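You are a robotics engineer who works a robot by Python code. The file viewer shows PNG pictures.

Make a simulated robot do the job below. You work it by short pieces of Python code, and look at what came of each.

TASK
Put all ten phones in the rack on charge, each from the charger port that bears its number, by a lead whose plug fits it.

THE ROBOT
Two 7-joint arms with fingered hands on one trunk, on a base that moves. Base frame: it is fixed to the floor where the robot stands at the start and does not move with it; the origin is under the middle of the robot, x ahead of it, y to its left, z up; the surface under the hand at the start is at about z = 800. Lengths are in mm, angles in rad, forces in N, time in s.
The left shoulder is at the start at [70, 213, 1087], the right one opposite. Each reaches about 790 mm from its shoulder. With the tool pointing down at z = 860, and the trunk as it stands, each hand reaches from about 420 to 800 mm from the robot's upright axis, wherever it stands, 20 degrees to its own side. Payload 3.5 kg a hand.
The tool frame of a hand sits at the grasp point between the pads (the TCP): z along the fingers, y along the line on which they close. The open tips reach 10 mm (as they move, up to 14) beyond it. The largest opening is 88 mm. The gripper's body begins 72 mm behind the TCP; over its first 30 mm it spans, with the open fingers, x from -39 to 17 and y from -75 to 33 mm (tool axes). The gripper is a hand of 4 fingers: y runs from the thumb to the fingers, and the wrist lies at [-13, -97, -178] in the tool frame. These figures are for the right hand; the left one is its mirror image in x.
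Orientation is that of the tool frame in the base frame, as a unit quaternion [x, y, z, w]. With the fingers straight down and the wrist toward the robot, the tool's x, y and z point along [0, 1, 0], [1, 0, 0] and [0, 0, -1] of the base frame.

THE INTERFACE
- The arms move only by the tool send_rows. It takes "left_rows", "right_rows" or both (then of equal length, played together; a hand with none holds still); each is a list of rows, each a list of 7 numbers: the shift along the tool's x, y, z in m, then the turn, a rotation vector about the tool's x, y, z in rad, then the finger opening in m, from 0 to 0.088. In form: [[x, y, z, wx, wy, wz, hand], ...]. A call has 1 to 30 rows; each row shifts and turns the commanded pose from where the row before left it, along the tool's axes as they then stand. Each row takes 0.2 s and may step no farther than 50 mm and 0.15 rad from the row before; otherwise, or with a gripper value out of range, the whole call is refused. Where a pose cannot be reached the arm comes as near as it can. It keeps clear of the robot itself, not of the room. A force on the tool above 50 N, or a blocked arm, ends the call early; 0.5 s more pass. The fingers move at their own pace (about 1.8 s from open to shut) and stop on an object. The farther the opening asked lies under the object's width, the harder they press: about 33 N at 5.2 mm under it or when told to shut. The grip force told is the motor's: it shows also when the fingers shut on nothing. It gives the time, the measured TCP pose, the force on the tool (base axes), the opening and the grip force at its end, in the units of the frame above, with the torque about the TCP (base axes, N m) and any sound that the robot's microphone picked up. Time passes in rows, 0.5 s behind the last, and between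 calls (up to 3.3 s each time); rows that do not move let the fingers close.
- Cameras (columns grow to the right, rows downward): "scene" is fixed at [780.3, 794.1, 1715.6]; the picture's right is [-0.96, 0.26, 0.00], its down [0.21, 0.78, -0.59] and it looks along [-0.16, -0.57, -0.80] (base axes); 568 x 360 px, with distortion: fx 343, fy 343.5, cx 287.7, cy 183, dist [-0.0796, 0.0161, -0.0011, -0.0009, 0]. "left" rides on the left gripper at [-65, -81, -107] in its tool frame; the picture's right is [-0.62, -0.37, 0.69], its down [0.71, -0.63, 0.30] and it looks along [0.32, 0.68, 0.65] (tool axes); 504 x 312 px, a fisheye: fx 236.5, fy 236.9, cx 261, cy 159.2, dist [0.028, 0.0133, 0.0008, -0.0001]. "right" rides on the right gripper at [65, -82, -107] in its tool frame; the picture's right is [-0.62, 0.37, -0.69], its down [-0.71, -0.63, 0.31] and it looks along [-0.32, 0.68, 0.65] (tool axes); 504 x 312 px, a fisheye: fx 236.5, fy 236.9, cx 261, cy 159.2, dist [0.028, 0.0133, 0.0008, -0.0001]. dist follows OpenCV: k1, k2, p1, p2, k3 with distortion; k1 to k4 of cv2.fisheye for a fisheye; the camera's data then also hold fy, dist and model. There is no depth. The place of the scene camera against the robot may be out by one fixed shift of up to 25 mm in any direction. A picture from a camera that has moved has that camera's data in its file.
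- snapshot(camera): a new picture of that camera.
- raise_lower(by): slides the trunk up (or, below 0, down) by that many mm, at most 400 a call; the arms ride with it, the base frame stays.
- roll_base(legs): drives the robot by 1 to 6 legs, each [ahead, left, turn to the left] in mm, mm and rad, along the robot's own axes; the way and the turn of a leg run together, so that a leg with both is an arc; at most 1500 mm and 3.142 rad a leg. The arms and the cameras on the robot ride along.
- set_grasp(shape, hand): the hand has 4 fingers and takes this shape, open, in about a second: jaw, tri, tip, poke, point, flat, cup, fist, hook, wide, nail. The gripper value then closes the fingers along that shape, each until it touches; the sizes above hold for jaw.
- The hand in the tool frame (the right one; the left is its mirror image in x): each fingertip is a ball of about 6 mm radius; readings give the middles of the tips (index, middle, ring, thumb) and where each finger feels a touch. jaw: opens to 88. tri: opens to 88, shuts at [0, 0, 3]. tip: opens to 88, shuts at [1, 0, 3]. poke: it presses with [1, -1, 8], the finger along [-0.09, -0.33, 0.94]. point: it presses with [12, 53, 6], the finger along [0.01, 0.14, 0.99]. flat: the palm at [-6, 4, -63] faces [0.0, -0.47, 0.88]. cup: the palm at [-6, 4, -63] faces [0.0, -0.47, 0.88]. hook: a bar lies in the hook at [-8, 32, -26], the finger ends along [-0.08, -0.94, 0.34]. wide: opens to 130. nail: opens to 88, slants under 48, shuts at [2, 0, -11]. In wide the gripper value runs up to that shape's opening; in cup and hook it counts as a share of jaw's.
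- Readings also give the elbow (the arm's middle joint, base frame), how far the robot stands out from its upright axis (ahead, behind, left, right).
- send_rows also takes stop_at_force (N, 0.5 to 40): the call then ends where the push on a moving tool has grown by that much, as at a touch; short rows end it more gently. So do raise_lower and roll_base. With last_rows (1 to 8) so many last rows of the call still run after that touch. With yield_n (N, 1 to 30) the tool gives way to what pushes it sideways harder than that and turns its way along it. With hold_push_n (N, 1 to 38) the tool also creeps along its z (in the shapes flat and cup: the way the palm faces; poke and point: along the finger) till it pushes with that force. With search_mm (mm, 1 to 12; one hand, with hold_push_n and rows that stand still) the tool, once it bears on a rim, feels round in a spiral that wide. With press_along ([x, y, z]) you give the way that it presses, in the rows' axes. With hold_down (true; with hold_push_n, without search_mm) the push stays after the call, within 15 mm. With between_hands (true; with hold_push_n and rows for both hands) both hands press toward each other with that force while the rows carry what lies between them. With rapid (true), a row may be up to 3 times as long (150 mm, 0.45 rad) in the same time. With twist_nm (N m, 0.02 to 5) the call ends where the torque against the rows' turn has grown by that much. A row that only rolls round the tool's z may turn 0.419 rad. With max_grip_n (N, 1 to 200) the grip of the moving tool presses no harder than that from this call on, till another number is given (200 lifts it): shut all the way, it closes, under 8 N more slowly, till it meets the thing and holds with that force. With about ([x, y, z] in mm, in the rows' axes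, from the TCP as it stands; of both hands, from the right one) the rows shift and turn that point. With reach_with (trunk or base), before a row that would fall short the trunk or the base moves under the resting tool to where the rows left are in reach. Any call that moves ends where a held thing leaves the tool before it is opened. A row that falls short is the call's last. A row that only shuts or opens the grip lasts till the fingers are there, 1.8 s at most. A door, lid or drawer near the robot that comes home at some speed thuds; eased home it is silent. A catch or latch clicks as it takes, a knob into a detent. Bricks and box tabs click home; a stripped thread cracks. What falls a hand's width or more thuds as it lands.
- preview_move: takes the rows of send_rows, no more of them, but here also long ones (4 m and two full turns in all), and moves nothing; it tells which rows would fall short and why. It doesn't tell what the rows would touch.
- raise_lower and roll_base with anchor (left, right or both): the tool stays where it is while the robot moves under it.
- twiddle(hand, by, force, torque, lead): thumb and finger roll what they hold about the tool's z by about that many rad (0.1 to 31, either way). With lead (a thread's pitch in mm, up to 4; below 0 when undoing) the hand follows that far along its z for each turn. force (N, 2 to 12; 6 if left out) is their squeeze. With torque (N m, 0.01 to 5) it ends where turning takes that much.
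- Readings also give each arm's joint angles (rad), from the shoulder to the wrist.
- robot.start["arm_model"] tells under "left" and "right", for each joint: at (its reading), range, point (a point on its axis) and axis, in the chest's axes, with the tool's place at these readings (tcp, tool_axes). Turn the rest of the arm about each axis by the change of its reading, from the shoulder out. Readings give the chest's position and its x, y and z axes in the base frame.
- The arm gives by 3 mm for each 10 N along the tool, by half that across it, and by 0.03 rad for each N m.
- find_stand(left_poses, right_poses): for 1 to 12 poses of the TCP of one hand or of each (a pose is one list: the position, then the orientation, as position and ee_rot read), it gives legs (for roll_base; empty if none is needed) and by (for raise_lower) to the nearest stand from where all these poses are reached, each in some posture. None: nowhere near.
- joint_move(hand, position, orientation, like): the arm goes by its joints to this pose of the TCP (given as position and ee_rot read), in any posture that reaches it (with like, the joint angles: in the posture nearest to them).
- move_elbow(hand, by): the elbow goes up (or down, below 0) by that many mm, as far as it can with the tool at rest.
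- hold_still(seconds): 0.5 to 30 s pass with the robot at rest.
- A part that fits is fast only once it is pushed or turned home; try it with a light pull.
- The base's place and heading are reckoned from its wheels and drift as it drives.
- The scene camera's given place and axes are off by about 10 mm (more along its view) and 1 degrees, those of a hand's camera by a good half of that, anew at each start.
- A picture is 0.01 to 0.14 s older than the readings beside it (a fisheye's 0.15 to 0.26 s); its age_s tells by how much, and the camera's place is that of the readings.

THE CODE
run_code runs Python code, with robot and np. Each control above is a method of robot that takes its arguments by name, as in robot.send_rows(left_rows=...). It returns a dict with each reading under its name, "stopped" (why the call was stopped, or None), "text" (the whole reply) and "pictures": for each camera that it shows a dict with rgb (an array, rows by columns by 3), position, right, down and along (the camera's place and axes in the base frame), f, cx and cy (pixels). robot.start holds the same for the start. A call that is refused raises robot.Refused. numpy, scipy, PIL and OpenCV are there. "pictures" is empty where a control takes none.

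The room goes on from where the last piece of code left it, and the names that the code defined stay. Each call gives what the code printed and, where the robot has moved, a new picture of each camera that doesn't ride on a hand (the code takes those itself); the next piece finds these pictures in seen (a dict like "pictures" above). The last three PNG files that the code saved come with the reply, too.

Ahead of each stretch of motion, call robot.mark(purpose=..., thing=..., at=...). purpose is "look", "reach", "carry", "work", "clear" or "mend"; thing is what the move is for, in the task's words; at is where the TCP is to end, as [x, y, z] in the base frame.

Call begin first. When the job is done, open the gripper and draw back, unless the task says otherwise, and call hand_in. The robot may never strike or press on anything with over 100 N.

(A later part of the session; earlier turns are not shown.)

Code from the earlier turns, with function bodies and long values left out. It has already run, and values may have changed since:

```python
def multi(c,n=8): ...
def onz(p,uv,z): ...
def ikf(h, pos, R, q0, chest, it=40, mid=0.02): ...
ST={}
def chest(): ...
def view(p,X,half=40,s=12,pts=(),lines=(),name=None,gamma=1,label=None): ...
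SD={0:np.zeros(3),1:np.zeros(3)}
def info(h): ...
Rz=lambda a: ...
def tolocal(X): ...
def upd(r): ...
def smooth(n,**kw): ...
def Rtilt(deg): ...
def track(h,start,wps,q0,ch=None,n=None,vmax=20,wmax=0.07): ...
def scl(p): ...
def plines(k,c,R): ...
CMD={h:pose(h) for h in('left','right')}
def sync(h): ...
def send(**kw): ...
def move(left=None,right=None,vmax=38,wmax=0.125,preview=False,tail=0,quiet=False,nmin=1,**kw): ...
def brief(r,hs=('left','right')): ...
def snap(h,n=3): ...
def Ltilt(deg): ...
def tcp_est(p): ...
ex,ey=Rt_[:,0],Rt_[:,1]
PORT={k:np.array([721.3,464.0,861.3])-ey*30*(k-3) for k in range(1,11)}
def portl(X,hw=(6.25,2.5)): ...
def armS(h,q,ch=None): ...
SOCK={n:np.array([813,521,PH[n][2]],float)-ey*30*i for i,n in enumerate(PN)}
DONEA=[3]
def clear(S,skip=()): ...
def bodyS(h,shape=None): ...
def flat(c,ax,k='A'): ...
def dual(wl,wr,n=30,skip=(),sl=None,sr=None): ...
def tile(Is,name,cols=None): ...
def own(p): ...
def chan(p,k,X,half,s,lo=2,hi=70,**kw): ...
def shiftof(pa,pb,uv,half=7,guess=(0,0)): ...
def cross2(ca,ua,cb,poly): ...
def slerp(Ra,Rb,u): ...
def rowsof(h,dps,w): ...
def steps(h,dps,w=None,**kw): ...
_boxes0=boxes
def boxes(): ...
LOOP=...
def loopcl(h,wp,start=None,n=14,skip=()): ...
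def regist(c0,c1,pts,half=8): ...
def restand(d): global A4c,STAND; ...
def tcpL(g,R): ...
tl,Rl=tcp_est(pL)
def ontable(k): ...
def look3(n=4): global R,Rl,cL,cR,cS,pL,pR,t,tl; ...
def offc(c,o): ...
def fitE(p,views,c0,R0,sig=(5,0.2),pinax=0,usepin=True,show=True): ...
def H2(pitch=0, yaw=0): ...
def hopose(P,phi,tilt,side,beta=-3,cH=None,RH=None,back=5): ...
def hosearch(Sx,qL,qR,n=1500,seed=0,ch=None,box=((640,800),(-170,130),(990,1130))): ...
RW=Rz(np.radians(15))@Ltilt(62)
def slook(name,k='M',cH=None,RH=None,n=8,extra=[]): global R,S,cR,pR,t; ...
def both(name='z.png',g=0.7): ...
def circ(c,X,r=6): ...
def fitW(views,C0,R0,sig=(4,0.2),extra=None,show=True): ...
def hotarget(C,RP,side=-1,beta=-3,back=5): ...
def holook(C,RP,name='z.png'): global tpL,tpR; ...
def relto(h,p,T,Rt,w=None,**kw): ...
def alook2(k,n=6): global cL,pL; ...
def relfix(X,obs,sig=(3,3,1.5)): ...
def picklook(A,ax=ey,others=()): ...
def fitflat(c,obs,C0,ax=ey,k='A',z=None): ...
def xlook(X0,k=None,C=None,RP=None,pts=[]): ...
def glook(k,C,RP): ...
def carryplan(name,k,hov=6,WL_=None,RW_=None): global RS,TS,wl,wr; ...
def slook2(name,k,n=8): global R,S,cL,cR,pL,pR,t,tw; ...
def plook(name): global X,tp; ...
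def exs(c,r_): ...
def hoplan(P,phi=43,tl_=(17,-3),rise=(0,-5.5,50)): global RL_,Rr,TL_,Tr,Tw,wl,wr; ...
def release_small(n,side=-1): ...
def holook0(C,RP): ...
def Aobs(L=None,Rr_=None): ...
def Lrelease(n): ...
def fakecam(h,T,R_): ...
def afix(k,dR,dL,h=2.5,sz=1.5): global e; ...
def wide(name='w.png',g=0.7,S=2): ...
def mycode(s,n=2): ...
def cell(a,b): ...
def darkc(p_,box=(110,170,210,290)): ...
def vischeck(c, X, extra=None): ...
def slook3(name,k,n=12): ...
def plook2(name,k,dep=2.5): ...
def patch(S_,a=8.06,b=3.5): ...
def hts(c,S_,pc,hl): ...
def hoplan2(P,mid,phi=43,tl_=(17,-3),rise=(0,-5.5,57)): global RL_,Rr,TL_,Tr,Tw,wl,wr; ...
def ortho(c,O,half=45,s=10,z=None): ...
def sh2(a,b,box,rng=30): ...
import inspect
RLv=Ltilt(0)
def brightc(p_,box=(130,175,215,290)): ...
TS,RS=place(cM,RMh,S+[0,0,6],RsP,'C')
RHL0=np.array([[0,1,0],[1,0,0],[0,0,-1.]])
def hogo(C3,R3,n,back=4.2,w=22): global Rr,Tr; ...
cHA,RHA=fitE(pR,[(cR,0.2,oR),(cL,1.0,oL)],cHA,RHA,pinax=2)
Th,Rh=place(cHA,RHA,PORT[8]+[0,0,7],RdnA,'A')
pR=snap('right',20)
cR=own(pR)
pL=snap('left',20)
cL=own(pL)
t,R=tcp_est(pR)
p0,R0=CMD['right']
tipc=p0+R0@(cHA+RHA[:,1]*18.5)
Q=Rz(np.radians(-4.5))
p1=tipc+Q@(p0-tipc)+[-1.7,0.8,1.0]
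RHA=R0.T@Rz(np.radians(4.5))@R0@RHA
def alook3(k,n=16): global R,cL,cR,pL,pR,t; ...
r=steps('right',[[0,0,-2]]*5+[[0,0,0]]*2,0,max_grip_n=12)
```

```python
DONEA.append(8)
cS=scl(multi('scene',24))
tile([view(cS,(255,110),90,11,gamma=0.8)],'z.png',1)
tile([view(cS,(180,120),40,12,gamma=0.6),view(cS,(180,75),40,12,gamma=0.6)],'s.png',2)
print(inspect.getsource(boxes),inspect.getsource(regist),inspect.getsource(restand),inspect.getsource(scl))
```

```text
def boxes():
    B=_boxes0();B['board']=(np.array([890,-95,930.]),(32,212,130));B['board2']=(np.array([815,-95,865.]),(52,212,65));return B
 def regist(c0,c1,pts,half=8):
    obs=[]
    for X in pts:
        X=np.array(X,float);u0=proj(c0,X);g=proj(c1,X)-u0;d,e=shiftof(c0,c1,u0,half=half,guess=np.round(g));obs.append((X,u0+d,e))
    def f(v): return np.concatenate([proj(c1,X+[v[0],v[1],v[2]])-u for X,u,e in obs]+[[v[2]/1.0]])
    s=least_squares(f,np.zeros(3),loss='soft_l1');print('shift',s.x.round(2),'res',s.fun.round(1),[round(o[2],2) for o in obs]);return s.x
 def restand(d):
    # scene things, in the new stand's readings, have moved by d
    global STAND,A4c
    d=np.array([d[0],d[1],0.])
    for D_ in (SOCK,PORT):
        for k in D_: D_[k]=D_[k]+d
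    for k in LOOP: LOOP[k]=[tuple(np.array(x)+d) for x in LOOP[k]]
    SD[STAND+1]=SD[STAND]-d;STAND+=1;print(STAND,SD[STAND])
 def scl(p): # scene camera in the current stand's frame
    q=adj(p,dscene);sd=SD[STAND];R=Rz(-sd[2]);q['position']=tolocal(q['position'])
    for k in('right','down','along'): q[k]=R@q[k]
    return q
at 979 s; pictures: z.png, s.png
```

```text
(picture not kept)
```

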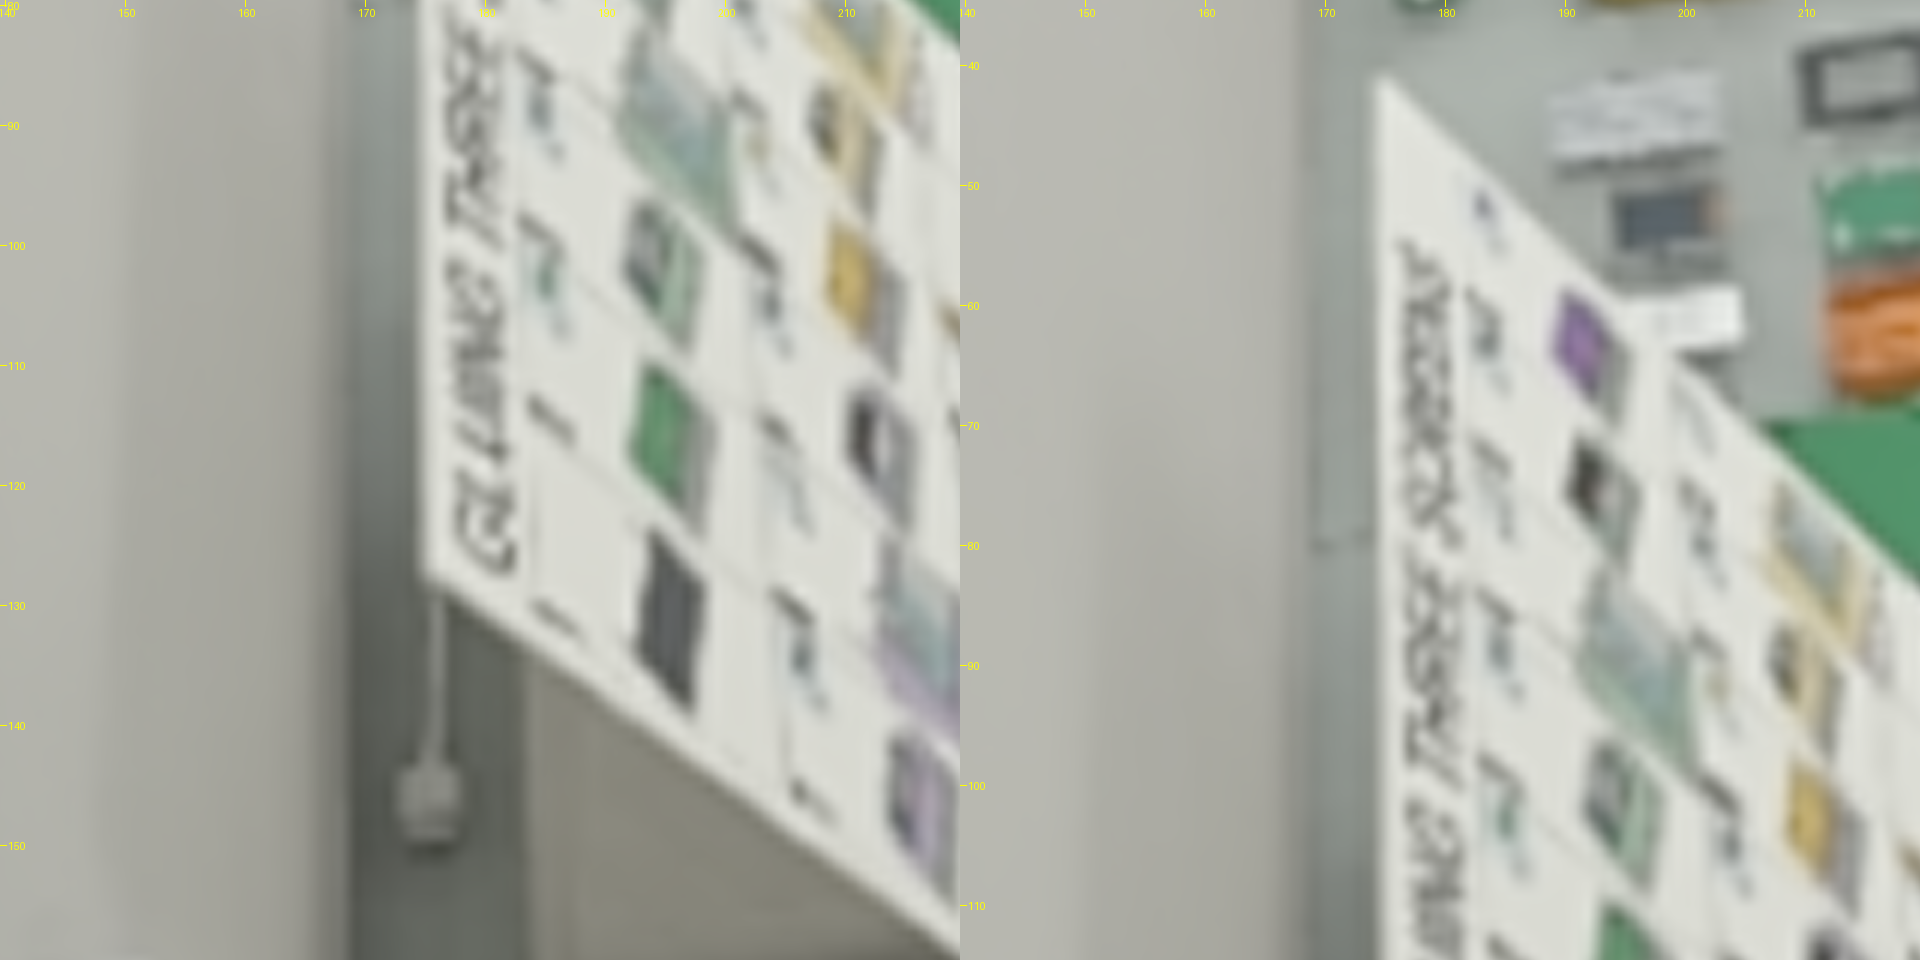

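```python
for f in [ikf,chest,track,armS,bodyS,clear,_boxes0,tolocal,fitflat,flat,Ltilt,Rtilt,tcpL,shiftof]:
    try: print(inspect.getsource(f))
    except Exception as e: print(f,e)
print(SD,chest(),{k:v for k,v in ST.items() if not k.startswith(('left','right','pictures','text'))})
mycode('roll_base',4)
```

```text
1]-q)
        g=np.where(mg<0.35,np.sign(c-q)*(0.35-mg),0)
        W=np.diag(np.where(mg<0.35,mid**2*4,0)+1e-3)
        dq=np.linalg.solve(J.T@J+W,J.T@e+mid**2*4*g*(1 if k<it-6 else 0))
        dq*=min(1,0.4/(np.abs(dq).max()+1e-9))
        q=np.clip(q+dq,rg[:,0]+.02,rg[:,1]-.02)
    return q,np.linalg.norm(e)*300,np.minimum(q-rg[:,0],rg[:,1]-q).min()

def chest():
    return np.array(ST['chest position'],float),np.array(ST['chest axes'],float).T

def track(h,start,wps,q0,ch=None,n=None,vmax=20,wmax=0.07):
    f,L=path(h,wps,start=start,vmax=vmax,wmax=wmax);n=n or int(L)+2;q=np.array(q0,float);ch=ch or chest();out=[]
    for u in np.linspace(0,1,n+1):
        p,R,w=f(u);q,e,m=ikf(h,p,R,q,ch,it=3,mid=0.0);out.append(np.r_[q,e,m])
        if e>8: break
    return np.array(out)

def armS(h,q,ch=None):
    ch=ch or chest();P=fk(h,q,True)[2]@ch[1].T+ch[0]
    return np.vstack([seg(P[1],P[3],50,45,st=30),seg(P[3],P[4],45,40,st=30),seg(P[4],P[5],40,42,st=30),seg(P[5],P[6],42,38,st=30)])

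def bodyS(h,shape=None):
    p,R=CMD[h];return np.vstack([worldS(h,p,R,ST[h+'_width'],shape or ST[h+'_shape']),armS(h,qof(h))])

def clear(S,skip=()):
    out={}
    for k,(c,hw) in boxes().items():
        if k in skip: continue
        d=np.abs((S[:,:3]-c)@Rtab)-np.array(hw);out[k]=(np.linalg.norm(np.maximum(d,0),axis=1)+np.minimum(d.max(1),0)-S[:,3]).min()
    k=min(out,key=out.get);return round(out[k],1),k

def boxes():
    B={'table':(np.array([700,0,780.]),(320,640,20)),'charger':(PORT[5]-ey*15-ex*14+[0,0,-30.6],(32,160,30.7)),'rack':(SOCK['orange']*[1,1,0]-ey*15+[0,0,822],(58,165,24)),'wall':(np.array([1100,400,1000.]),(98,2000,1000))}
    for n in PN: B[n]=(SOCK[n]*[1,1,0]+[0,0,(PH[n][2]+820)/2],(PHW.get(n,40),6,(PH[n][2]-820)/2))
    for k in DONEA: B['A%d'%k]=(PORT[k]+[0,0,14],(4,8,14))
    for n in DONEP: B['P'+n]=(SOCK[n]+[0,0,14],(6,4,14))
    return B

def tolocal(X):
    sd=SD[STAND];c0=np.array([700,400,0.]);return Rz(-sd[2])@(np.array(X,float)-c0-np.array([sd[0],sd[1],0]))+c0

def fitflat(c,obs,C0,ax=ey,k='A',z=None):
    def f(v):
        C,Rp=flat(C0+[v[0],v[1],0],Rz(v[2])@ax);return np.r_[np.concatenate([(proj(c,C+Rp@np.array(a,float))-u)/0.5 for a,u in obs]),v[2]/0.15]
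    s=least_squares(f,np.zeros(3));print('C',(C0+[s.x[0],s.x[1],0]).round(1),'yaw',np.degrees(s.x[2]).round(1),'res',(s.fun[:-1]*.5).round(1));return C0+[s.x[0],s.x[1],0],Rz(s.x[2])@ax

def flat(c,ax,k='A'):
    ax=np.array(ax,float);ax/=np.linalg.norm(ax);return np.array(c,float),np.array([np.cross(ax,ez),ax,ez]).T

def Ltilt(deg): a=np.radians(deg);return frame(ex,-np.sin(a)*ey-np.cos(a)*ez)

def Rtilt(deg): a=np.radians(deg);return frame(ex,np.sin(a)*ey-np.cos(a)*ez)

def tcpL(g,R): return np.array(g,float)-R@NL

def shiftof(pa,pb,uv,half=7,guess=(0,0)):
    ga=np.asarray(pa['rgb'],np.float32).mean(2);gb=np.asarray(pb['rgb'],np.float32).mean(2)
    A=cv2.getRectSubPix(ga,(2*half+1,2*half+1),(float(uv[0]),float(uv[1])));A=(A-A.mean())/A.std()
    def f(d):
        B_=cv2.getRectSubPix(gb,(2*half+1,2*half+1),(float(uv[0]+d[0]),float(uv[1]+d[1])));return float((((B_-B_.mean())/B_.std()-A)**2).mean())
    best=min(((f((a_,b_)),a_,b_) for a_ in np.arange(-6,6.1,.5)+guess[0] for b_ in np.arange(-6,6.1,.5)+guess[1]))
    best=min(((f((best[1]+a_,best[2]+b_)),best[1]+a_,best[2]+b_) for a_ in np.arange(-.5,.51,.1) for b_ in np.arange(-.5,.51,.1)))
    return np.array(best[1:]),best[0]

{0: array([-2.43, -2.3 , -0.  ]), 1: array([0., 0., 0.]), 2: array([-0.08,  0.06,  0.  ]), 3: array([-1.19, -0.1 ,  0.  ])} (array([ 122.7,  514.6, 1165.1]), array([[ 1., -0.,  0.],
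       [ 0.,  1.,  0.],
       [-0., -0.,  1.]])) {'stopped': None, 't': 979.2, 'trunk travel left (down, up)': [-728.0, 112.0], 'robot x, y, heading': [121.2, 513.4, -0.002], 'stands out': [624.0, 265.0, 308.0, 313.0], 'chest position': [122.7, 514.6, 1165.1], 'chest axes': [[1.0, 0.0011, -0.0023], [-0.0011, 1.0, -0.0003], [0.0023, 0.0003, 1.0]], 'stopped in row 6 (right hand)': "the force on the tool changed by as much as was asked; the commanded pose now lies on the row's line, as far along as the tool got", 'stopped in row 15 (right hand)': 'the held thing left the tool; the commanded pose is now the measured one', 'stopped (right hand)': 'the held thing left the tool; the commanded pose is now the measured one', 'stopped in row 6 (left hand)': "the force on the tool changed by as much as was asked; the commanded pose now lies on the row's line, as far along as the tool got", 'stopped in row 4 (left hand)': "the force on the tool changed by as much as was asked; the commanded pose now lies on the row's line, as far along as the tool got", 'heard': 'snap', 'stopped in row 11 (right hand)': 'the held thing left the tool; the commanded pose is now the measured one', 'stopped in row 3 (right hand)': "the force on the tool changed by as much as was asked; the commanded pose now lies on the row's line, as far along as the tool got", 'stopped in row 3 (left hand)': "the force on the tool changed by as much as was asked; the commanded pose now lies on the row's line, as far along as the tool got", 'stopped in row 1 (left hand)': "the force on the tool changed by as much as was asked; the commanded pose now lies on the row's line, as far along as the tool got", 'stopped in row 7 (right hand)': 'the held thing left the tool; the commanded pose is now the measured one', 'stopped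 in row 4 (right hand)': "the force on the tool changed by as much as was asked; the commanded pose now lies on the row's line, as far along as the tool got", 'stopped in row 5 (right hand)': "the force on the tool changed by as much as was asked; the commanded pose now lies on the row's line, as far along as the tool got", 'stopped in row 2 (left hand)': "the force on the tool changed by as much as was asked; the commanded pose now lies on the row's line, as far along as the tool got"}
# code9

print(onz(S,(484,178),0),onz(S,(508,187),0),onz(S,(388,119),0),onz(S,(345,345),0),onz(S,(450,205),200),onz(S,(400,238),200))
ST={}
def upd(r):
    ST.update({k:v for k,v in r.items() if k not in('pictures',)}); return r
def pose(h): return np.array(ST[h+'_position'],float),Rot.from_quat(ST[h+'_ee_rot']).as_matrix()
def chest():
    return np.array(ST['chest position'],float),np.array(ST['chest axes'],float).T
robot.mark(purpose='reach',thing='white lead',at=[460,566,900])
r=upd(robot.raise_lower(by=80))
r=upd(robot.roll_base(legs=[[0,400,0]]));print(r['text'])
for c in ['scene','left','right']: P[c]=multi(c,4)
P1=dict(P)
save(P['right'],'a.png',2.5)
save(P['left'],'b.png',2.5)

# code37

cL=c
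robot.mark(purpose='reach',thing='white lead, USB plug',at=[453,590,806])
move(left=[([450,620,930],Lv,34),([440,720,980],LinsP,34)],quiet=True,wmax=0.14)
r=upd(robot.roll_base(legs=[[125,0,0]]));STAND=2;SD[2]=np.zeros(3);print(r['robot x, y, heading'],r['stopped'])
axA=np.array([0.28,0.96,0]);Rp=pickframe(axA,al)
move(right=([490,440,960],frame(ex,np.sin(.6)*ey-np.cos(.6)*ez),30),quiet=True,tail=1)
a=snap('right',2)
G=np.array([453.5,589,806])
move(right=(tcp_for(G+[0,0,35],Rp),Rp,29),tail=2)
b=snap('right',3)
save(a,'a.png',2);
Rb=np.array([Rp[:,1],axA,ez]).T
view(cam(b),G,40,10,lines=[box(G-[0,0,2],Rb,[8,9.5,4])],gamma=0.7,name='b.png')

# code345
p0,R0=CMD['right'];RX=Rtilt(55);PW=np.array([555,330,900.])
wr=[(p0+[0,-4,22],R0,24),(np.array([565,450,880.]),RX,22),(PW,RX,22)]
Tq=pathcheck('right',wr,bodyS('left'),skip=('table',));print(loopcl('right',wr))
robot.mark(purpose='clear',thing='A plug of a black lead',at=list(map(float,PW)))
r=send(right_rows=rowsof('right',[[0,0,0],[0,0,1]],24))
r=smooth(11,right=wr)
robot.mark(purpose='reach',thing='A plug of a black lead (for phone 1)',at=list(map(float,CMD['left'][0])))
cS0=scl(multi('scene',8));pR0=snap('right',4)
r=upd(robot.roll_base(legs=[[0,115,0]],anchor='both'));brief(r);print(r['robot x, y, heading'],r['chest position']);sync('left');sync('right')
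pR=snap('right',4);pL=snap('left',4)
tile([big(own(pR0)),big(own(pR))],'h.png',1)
at 979 s; pictures: none, as the robot has not moved
```

```python
qLs=[np.array([1.58,0.28,1.07,1.59,0.83,0.61,-0.4]),np.array([2.5,0,1.29,1.81,1.2,-0.2,0.2]),np.array([1.71,-0.14,1.24,1.38,0.38,1.28,0.48])]
qRs=[np.array([2.1,0.05,0.48,1.14,0.45,-0.24,-0.12]),np.array([1.57,0.74,0.5,2.04,-0.58,0.47,-0.68])]
def mg(h,T,R_,ch):
    best=-9
    for q0 in (qLs if h=='left' else qRs):
        q,e_,m_=ikf(h,np.array(T,float),R_,q0,ch,it=30)
        best=max(best,m_ if e_<1.5 else -e_/100)
        if best>0.3: break
    return round(best,2)
RSs=RS.copy();RHL=RHL0.copy();cHL=np.array([-4.4,-0.8,-7.5])
def evalstand(bx,by,cz,yaw=0):
    ch=(np.array([bx,by,cz],float),Rz(yaw));y0=by-70
    o={'pick9':mg('left',tcpL((543,36,806),RLv),RLv,ch),'pick8':mg('left',tcpL((742,103,806),RLv),RLv,ch),'lift':mg('left',tcpL((555,y0+80,1146),RLv),RLv,ch),'X':mg('right',(556,y0,816),Rtilt(50),ch)}
    for n in('teal','yellow','tan'):
        S_=SOCK[n];TL_,RL_,Tr,Rr=hopose(S_+[-83,-68,135],43,(17,-3),-1)
        o[n]=(mg('right',S_+[2,-1,25],RSs,ch),mg('left',S_+[-118,155,90],RW,ch),mg('left',TL_,RL_,ch),mg('right',Tr,Rr,ch))
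    o['p']=(mg('right',PORT[7]+[0,0,20],Rh,ch),mg('right',PORT[10]+[0,0,20],Rh,ch))
    return o
for bx in(122,200):
  for by in(150,220,290,360):
    for cz in(1165,1080):
        o=evalstand(bx,by,cz);print(bx,by,cz,{k:(tuple(map(float,v)) if isinstance(v,tuple) else float(v)) for k,v in o.items()})
```

```text
122 150 1165 {'pick9': 0.1, 'pick8': 0.27, 'lift': 0.34, 'X': 0.51, 'teal': (-2.09, 0.97, 0.5, -1.48), 'yellow': (-1.59, 0.8, 0.57, -0.38), 'tan': (-1.26, 0.72, 0.57, 0.06), 'p': (-1.97, 0.06)}
122 150 1080 {'pick9': 0.06, 'pick8': 0.31, 'lift': 0.22, 'X': 0.28, 'teal': (-1.97, 0.9, 0.47, -1.23), 'yellow': (-1.39, 0.8, 0.49, -0.74), 'tan': (-1.16, 0.74, 0.53, -0.38), 'p': (-1.57, -0.63)}
122 220 1165 {'pick9': 0.09, 'pick8': 0.05, 'lift': 0.34, 'X': 0.51, 'teal': (-1.42, 0.78, 0.55, -0.34), 'yellow': (-0.45, 0.66, 0.66, 0.23), 'tan': (0.09, 0.6, 0.68, 0.31), 'p': (0.04, 0.2)}
122 220 1080 {'pick9': -0.65, 'pick8': 0.09, 'lift': 0.22, 'X': 0.28, 'teal': (-1.21, 0.8, 0.52, -0.68), 'yellow': (-0.51, 0.66, 0.59, 0.1), 'tan': (0.04, 0.62, 0.65, 0.18), 'p': (-1.23, 0.17)}
122 290 1165 {'pick9': -0.75, 'pick8': -1.24, 'lift': 0.34, 'X': 0.51, 'teal': (-0.26, 0.64, 0.65, 0.23), 'yellow': (0.27, 0.57, 0.63, 0.41), 'tan': (0.32, 0.54, 0.55, 0.46), 'p': (0.14, 0.34)}
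122 290 1080 {'pick9': -1.83, 'pick8': -1.4, 'lift': 0.22, 'X': 0.28, 'teal': (-0.4, 0.66, 0.63, 0.08), 'yellow': (0.22, 0.57, 0.69, 0.33), 'tan': (0.3, 0.55, 0.58, 0.38), 'p': (0.1, 0.34)}
122 360 1165 {'pick9': -1.63, 'pick8': -1.64, 'lift': 0.34, 'X': 0.51, 'teal': (0.28, 0.57, 0.62, 0.42), 'yellow': (0.37, 0.55, 0.41, 0.51), 'tan': (0.44, 0.54, 0.33, 0.51), 'p': (0.33, 0.39)}
122 360 1080 {'pick9': -2.34, 'pick8': -3.0, 'lift': 0.22, 'X': 0.28, 'teal': (0.22, 0.58, 0.65, 0.31), 'yellow': (0.36, 0.54, 0.44, 0.45), 'tan': (0.42, 0.55, 0.34, 0.42), 'p': (0.32, 0.42)}
200 150 1165 {'pick9': 0.21, 'pick8': 0.36, 'lift': 0.26, 'X': 0.29, 'teal': (-1.35, 0.68, 0.2, -0.69), 'yellow': (-0.26, 0.51, 0.28, 0.13), 'tan': (0.13, 0.42, 0.29, 0.22), 'p': (-0.88, -0.25)}
200 150 1080 {'pick9': -0.03, 'pick8': 0.35, 'lift': 0.13, 'X': 0.03, 'teal': (-1.95, 0.71, 0.16, -1.02), 'yellow': (-0.64, 0.5, 0.19, 0.05), 'tan': (0.06, 0.44, 0.25, 0.14), 'p': (-1.94, -0.25)}
200 220 1165 {'pick9': 0.18, 'pick8': 0.22, 'lift': 0.26, 'X': 0.29, 'teal': (-0.08, 0.48, 0.27, 0.15), 'yellow': (0.27, 0.36, 0.37, 0.35), 'tan': (0.32, 0.29, 0.39, 0.38), 'p': (-0.54, 0.15)}
200 220 1080 {'pick9': 0.07, 'pick8': 0.17, 'lift': 0.13, 'X': 0.03, 'teal': (-0.53, 0.5, 0.23, 0.05), 'yellow': (0.24, 0.35, 0.32, 0.29), 'tan': (0.3, 0.3, 0.35, 0.31), 'p': (-0.56, 0.17)}
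200 290 1165 {'pick9': -0.44, 'pick8': -0.16, 'lift': 0.26, 'X': 0.29, 'teal': (0.29, 0.34, 0.35, 0.36), 'yellow': (0.35, 0.26, 0.48, 0.43), 'tan': (0.37, 0.22, 0.47, 0.39), 'p': (0.1, 0.32)}
200 290 1080 {'pick9': -0.63, 'pick8': -0.2, 'lift': 0.13, 'X': 0.03, 'teal': (0.25, 0.35, 0.35, 0.29), 'yellow': (0.35, 0.25, 0.35, 0.32), 'tan': (0.38, 0.23, 0.35, 0.28), 'p': (0.11, 0.35)}
200 360 1165 {'pick9': -2.13, 'pick8': -2.26, 'lift': 0.26, 'X': 0.29, 'teal': (0.35, 0.25, 0.49, 0.4), 'yellow': (0.47, 0.23, 0.42, 0.39), 'tan': (0.54, 0.22, 0.33, 0.35), 'p': (0.28, 0.38)}
200 360 1080 {'pick9': -2.11, 'pick8': -2.03, 'lift': 0.13, 'X': 0.03, 'teal': (0.35, 0.26, 0.35, 0.29), 'yellow': (0.48, 0.22, 0.35, 0.29), 'tan': (0.52, 0.23, 0.31, 0.25), 'p': (0.3, 0.44)}
at 979 s; pictures: none, as the robot has not moved
```

```python
p0,R0=CMD['right'];pl0,Rl0=CMD['left']
robot.mark(purpose='clear',thing='large plug in charger port 8',at=[590,300,985])
r=send(right_rows=rowsof('right',[[0,0,2.5],[0,0,2.5]],16));print(r.get('heard'),r['right_contact_force'])
p0,R0=CMD['right']
RR_=Rtilt(35)
wr=[(p0+[0,0,6],R0,21),(p0+[0,-4,35],R0,21),(p0+[-3,-14,95],R0,21),(np.array([670,295,1000.]),slerp(R0,RR_,.4),21),(np.array([590,300,985.]),RR_,20)]
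wl=[(tcpL((546,470,875),RLv),RLv,19)]
dual(wl,wr);print(loopcl('right',wr),loopcl('left',wl))
r=smooth(15,left=wl,right=wr,tail=2);print(r.get('heard'))
look3(6);wide();cR_a,cL_a,cS_a=cR,cL,cS
tile([view(cS,(300,190),80,12,gamma=0.75)],'z.png',1)
```

```text
None [0.2, -0.1, -0.4]
mutual 98 at 0; dist [171. 185. 203. 224. 231. 234. 238. 231. 225. 219. 215.]
  left clear 42.2 ('charger', 0.0) ikerr 0.0 margin 0.16 [ 2.01 -0.24  0.93  1.92  1.04  0.4   0.51]
  right clear 2.0 ('A8', 0.0) ikerr 0.0 margin 0.31 [ 2.66  1.04  0.16  2.2   0.17  0.07 -0.43]
[4, 5, 7, 11, 15, 26, 35, 42, 44, 46, 52, 57, 63, 71] [69, 69, 69, 69, 70, 71, 72, 73, 75, 78, 81, 84, 86, 89]
t 984.0 stopped=None
 left p=[544.6, 474.2, 862.0] F=[-0.18, -0.15, -0.28] w=19.1 g=0.1 q=[ 2.01 -0.25  0.92  1.93  1.03  0.4   0.52]
 right p=[589.2, 298.2, 984.8] F=[-0.07, 0.37, 0.1] w=22.2 g=0.1 q=[ 2.67  1.03  0.14  2.2   0.16  0.07 -0.44]
  err left [-1.5  2.2 -2.2] [ 0.3  0.2 -0. ]
  err right [-0.8 -1.8 -0.2] [-0.4 -0.   0.5]
None
at 984 s; pictures: scene, w.png, z.png
```

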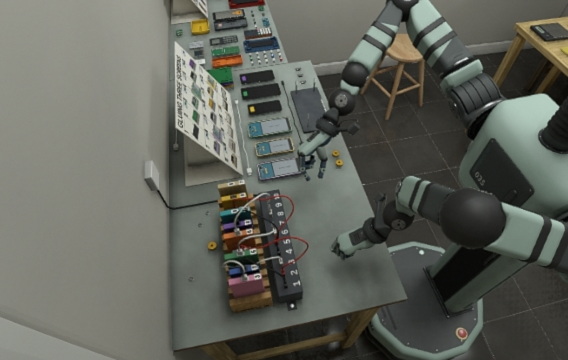

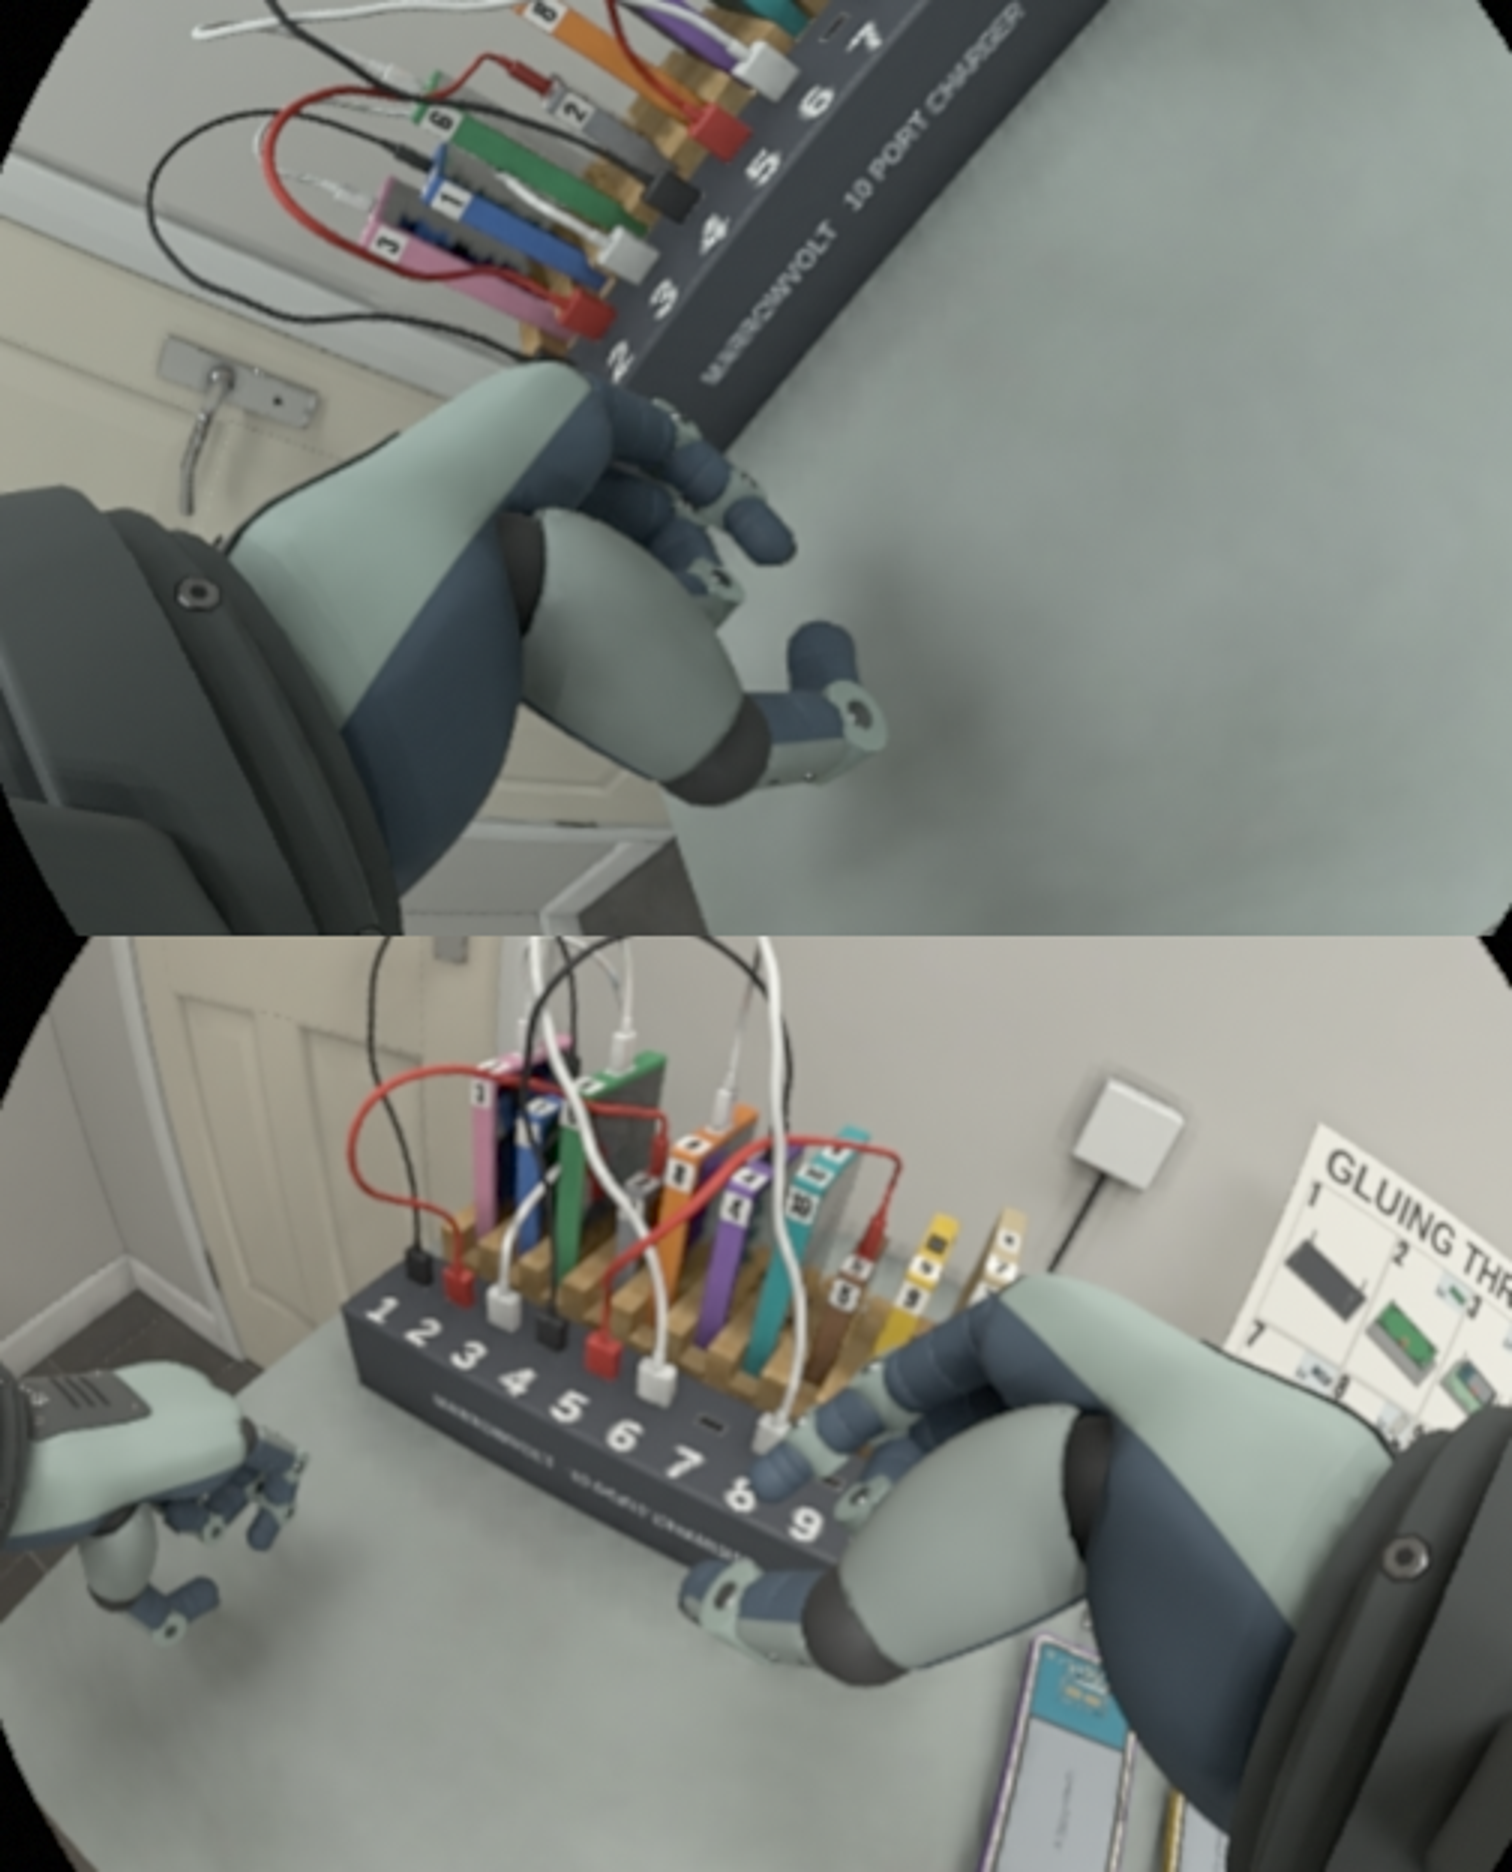

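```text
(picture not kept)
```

```python
s8=[(236,229),(234.5,222),(238,214),(246,205),(256,197),(264,193),(268.5,195),(268,202),(270,210)]
for u in [(242,48),(246,30),(251,10),(256,5),(259,50),(259,90),(266,125),(264,152)]:
    d,X_=cross2(cR,u,cS,s8);print('8',u,round(d,1),X_.round())
print('legs',[onz(cS,u,0).round() for u in [(388,119),(421,96),(379,93),(345,345)]])
for z in(450,600,650): print(z,[onz(cS,u,z).round() for u in [(405,46),(381,45),(429,47),(405,58)]])
tile([view(cS,(390,85),85,11,gamma=0.6)],'z.png',1);tile([view(cS,(330,310),85,9,gamma=0.6)],'s.png',1)
```

```text
8 (242, 48) 0.1 [ 727.  371. 1017.]
8 (246, 30) 0.0 [ 725.  371. 1038.]
8 (251, 10) 0.0 [ 799.  397. 1042.]
8 (256, 5) 0.0 [ 766.  381. 1057.]
8 (259, 50) 0.0 [808. 376. 989.]
8 (259, 90) 0.0 [723. 342. 979.]
8 (266, 125) 0.0 [820. 336. 863.]
8 (264, 152) 0.0 [718. 314. 901.]
legs [array([-321., -737.,   -0.]), array([-670., -905.,    0.]), array([ -371., -1013.,     0.]), array([470., 585.,   0.])]
450 [array([-419., -923.,  450.]), array([-271., -970.,  450.]), array([-568., -877.,  450.]), array([-360., -803.,  450.])]
600 [array([-276., -717.,  600.]), array([-146., -758.,  600.]), array([-408., -677.,  600.]), array([-225., -612.,  600.])]
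650 [array([-229., -649.,  650.]), array([-105., -688.,  650.]), array([-354., -610.,  650.]), array([-179., -548.,  650.])]
at 984 s; pictures: z.png, s.png
```

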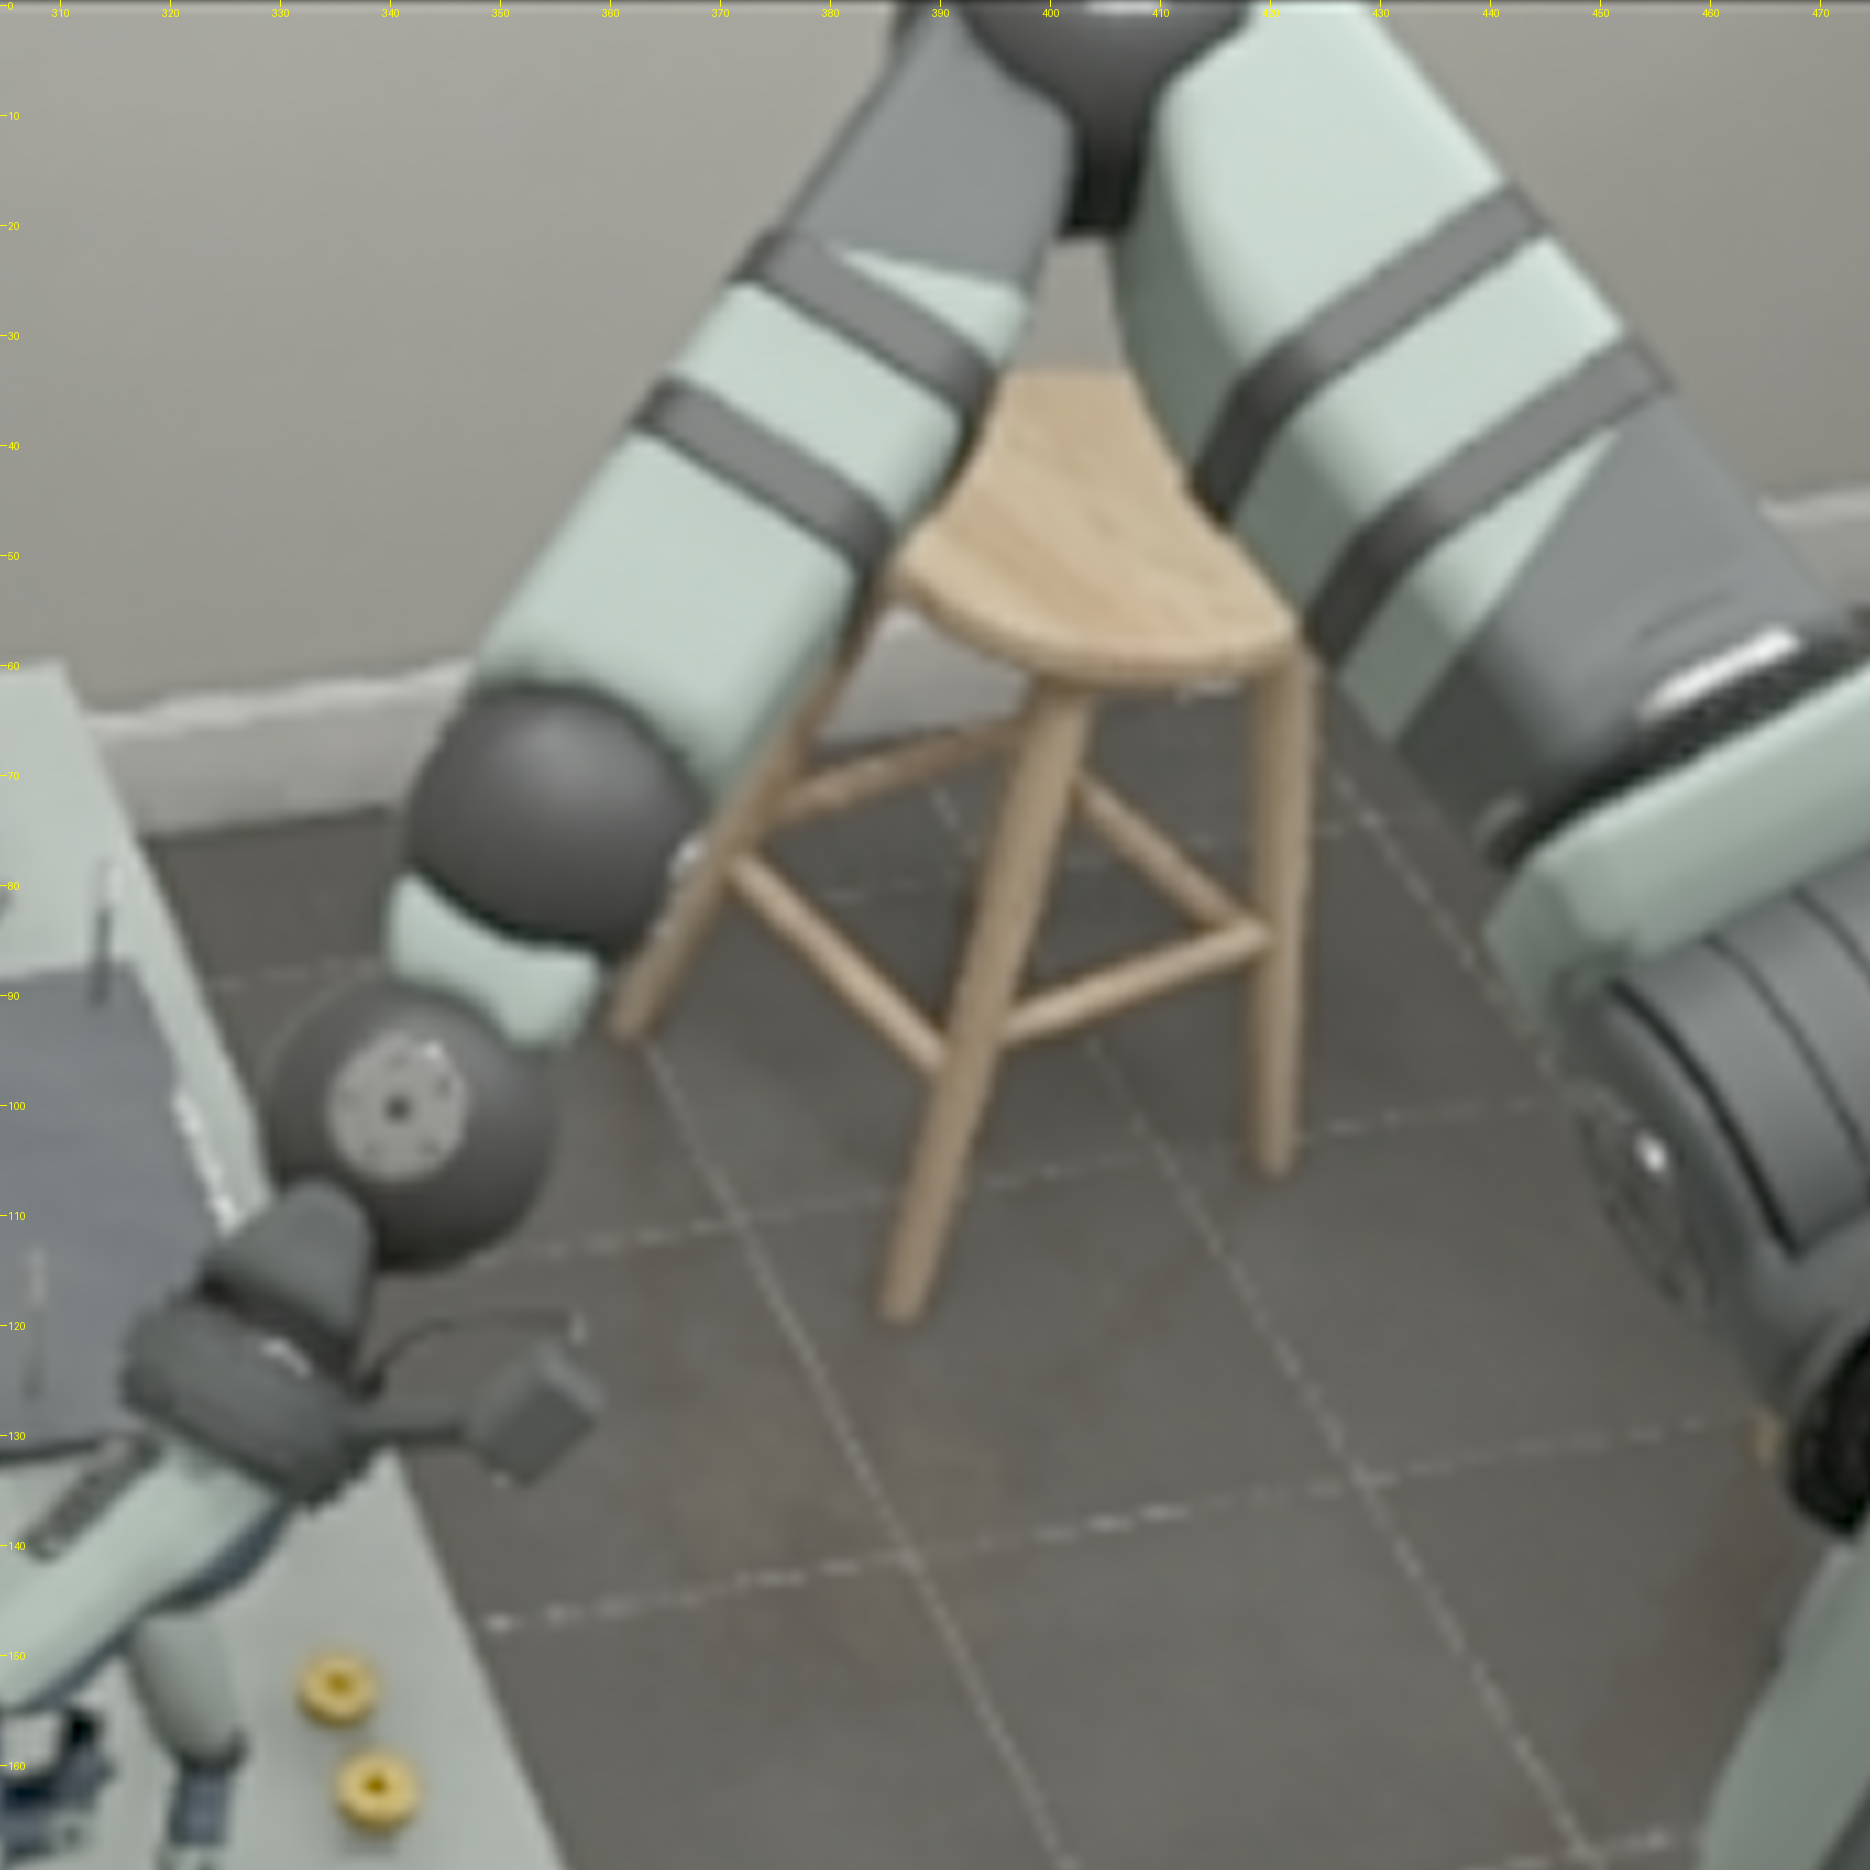

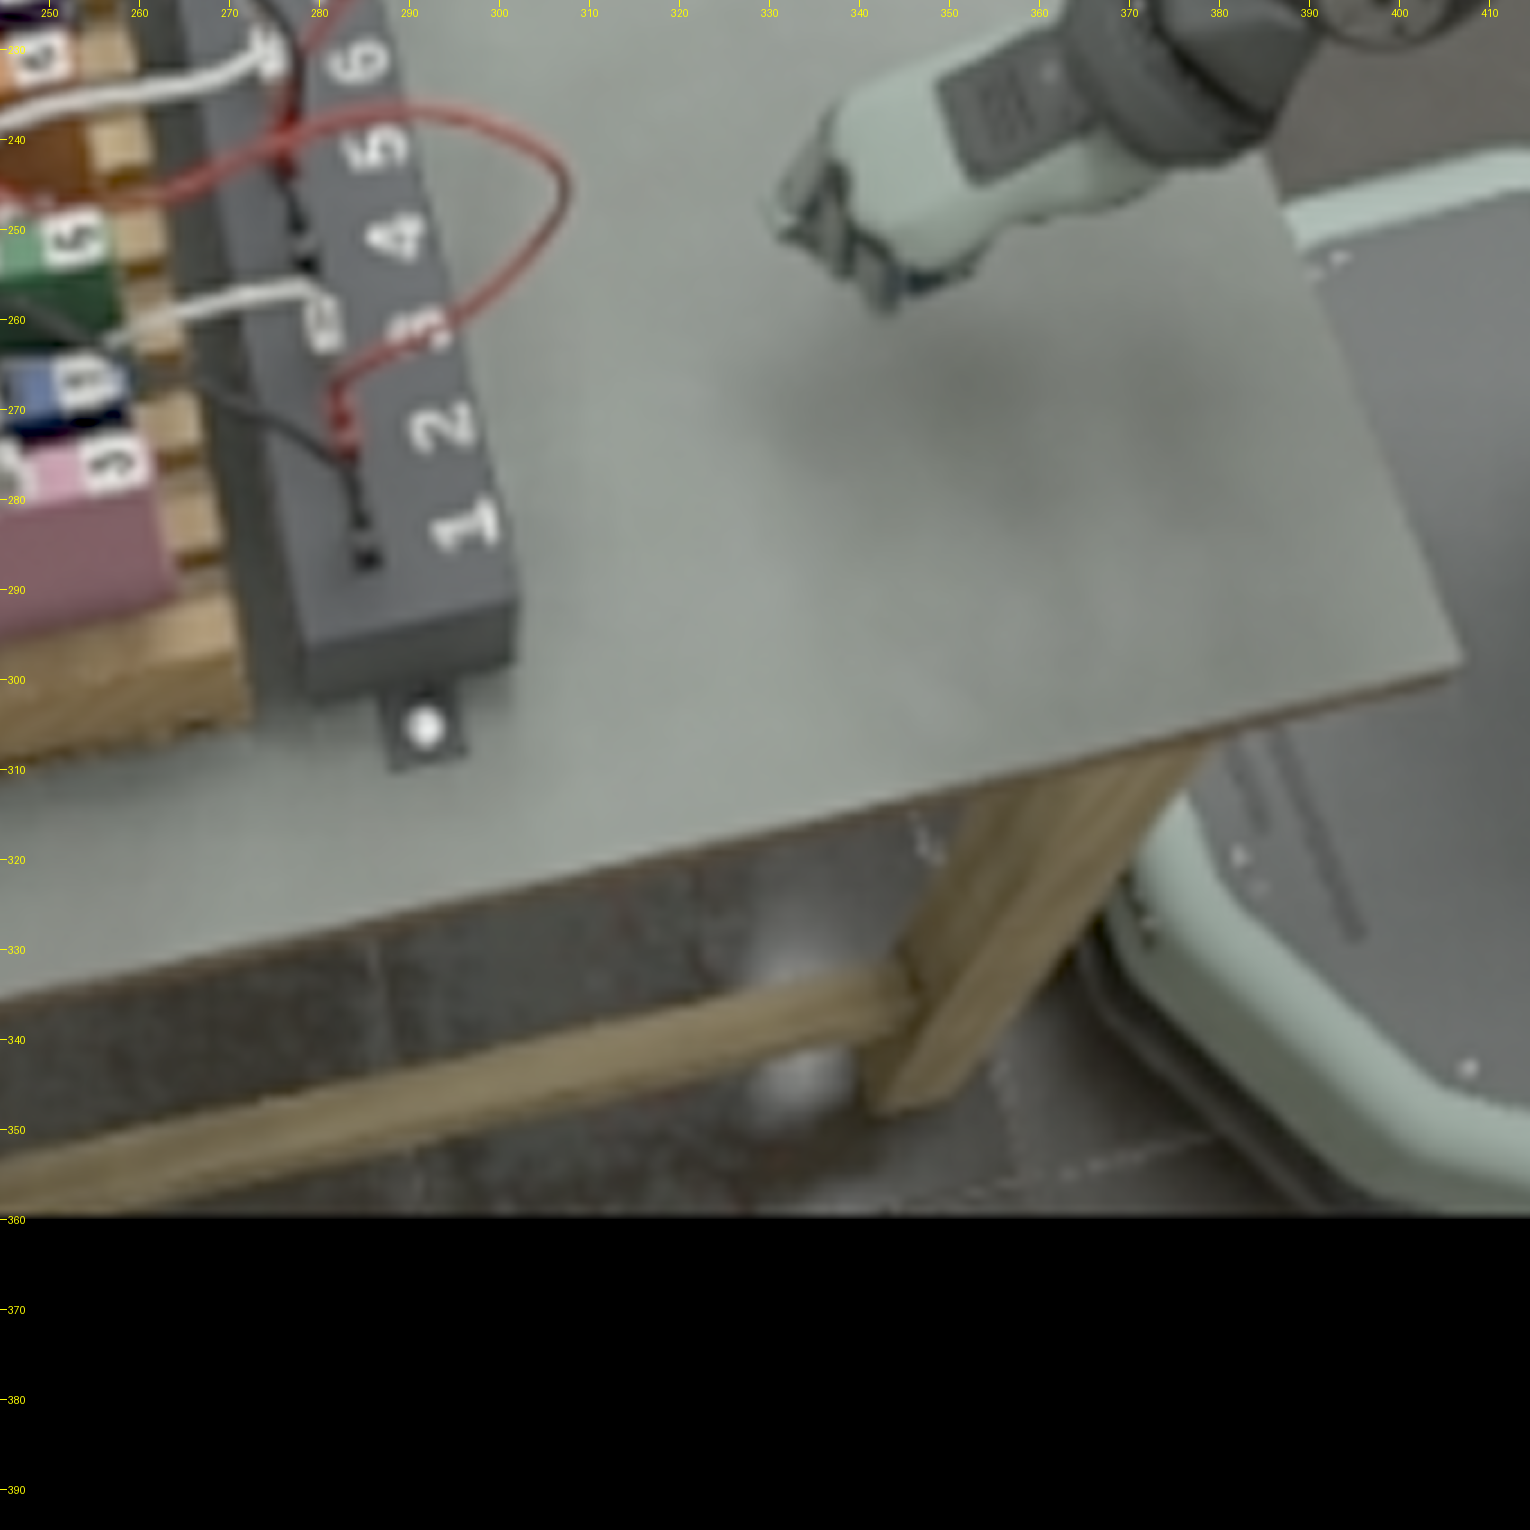

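```python
LOOP[8]=[(717,314,885),(718,314,903),(720,325,940),(723,345,985),(728,362,1025),(745,375,1052),(766,381,1058),(790,392,1048),(803,398,1025),(811,401,985)]
LOOP[5]=[(719,404,889),(713,402,912),(702,393,928),(676,379,958),(667,366,980),(669,354,993),(690,343,1002),(733,338,1002),(765,326,992),(803,312,975),(808,310,955)]
A9,_=onz(cS_a,(301.5,144),803.2),0
cS_b=scl(multi('scene',4));print(A9)
robot.mark(purpose='reach',thing='large plug of the black lead (for phone 9)',at=[543,36,815])
r=upd(robot.roll_base(legs=[[0,-465,0]]));brief(r);print(r['robot x, y, heading'],r['chest position']);sync('left');sync('right')
r=send(left_rows=[[0,0,0,0,0,0,.019]]*2)
look3(4);wide();print(CMD)
tile([view(cL,A9,45,11,gamma=0.7,lines=plines('A',*flat(A9,ey))),view(cS,A9,30,16,gamma=0.7,lines=plines('A',*flat(A9,ey))+[circ(cS,tl+Rl@np.array(ST['left_fingertips'][i])) for i in(0,3)])],'z.png',2)
```

```text
[544.53  26.94 803.2 ]
t 987.0 stopped=None
 left p=[544.8, 5.4, 862.5] F=[0.2, 0.7, -0.2] w=19.1 g=0.0 q=[ 2.01 -0.24  0.91  1.94  1.03  0.4   0.52]
 right p=[588.9, -170.6, 984.5] F=[-0.1, -0.4, 0.9] w=22.2 g=0.0 q=[ 2.67  1.03  0.15  2.2   0.16  0.07 -0.43]
[122.8, 44.1, -0.0] [122.6, 41.7, 1164.0]
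{'left': (array([544.8,   5.4, 862.5]), array([[ 0.04,  1.  , -0.  ],
       [ 1.  , -0.04,  0.01],
       [ 0.01, -0.  , -1.  ]])), 'right': (array([ 588.9, -170.6,  984.5]), array([[ 0.03,  1.  ,  0.02],
       [ 0.82, -0.03,  0.57],
       [ 0.57,  0.  , -0.82]]))}
at 988 s; pictures: scene, w.png, z.png
```

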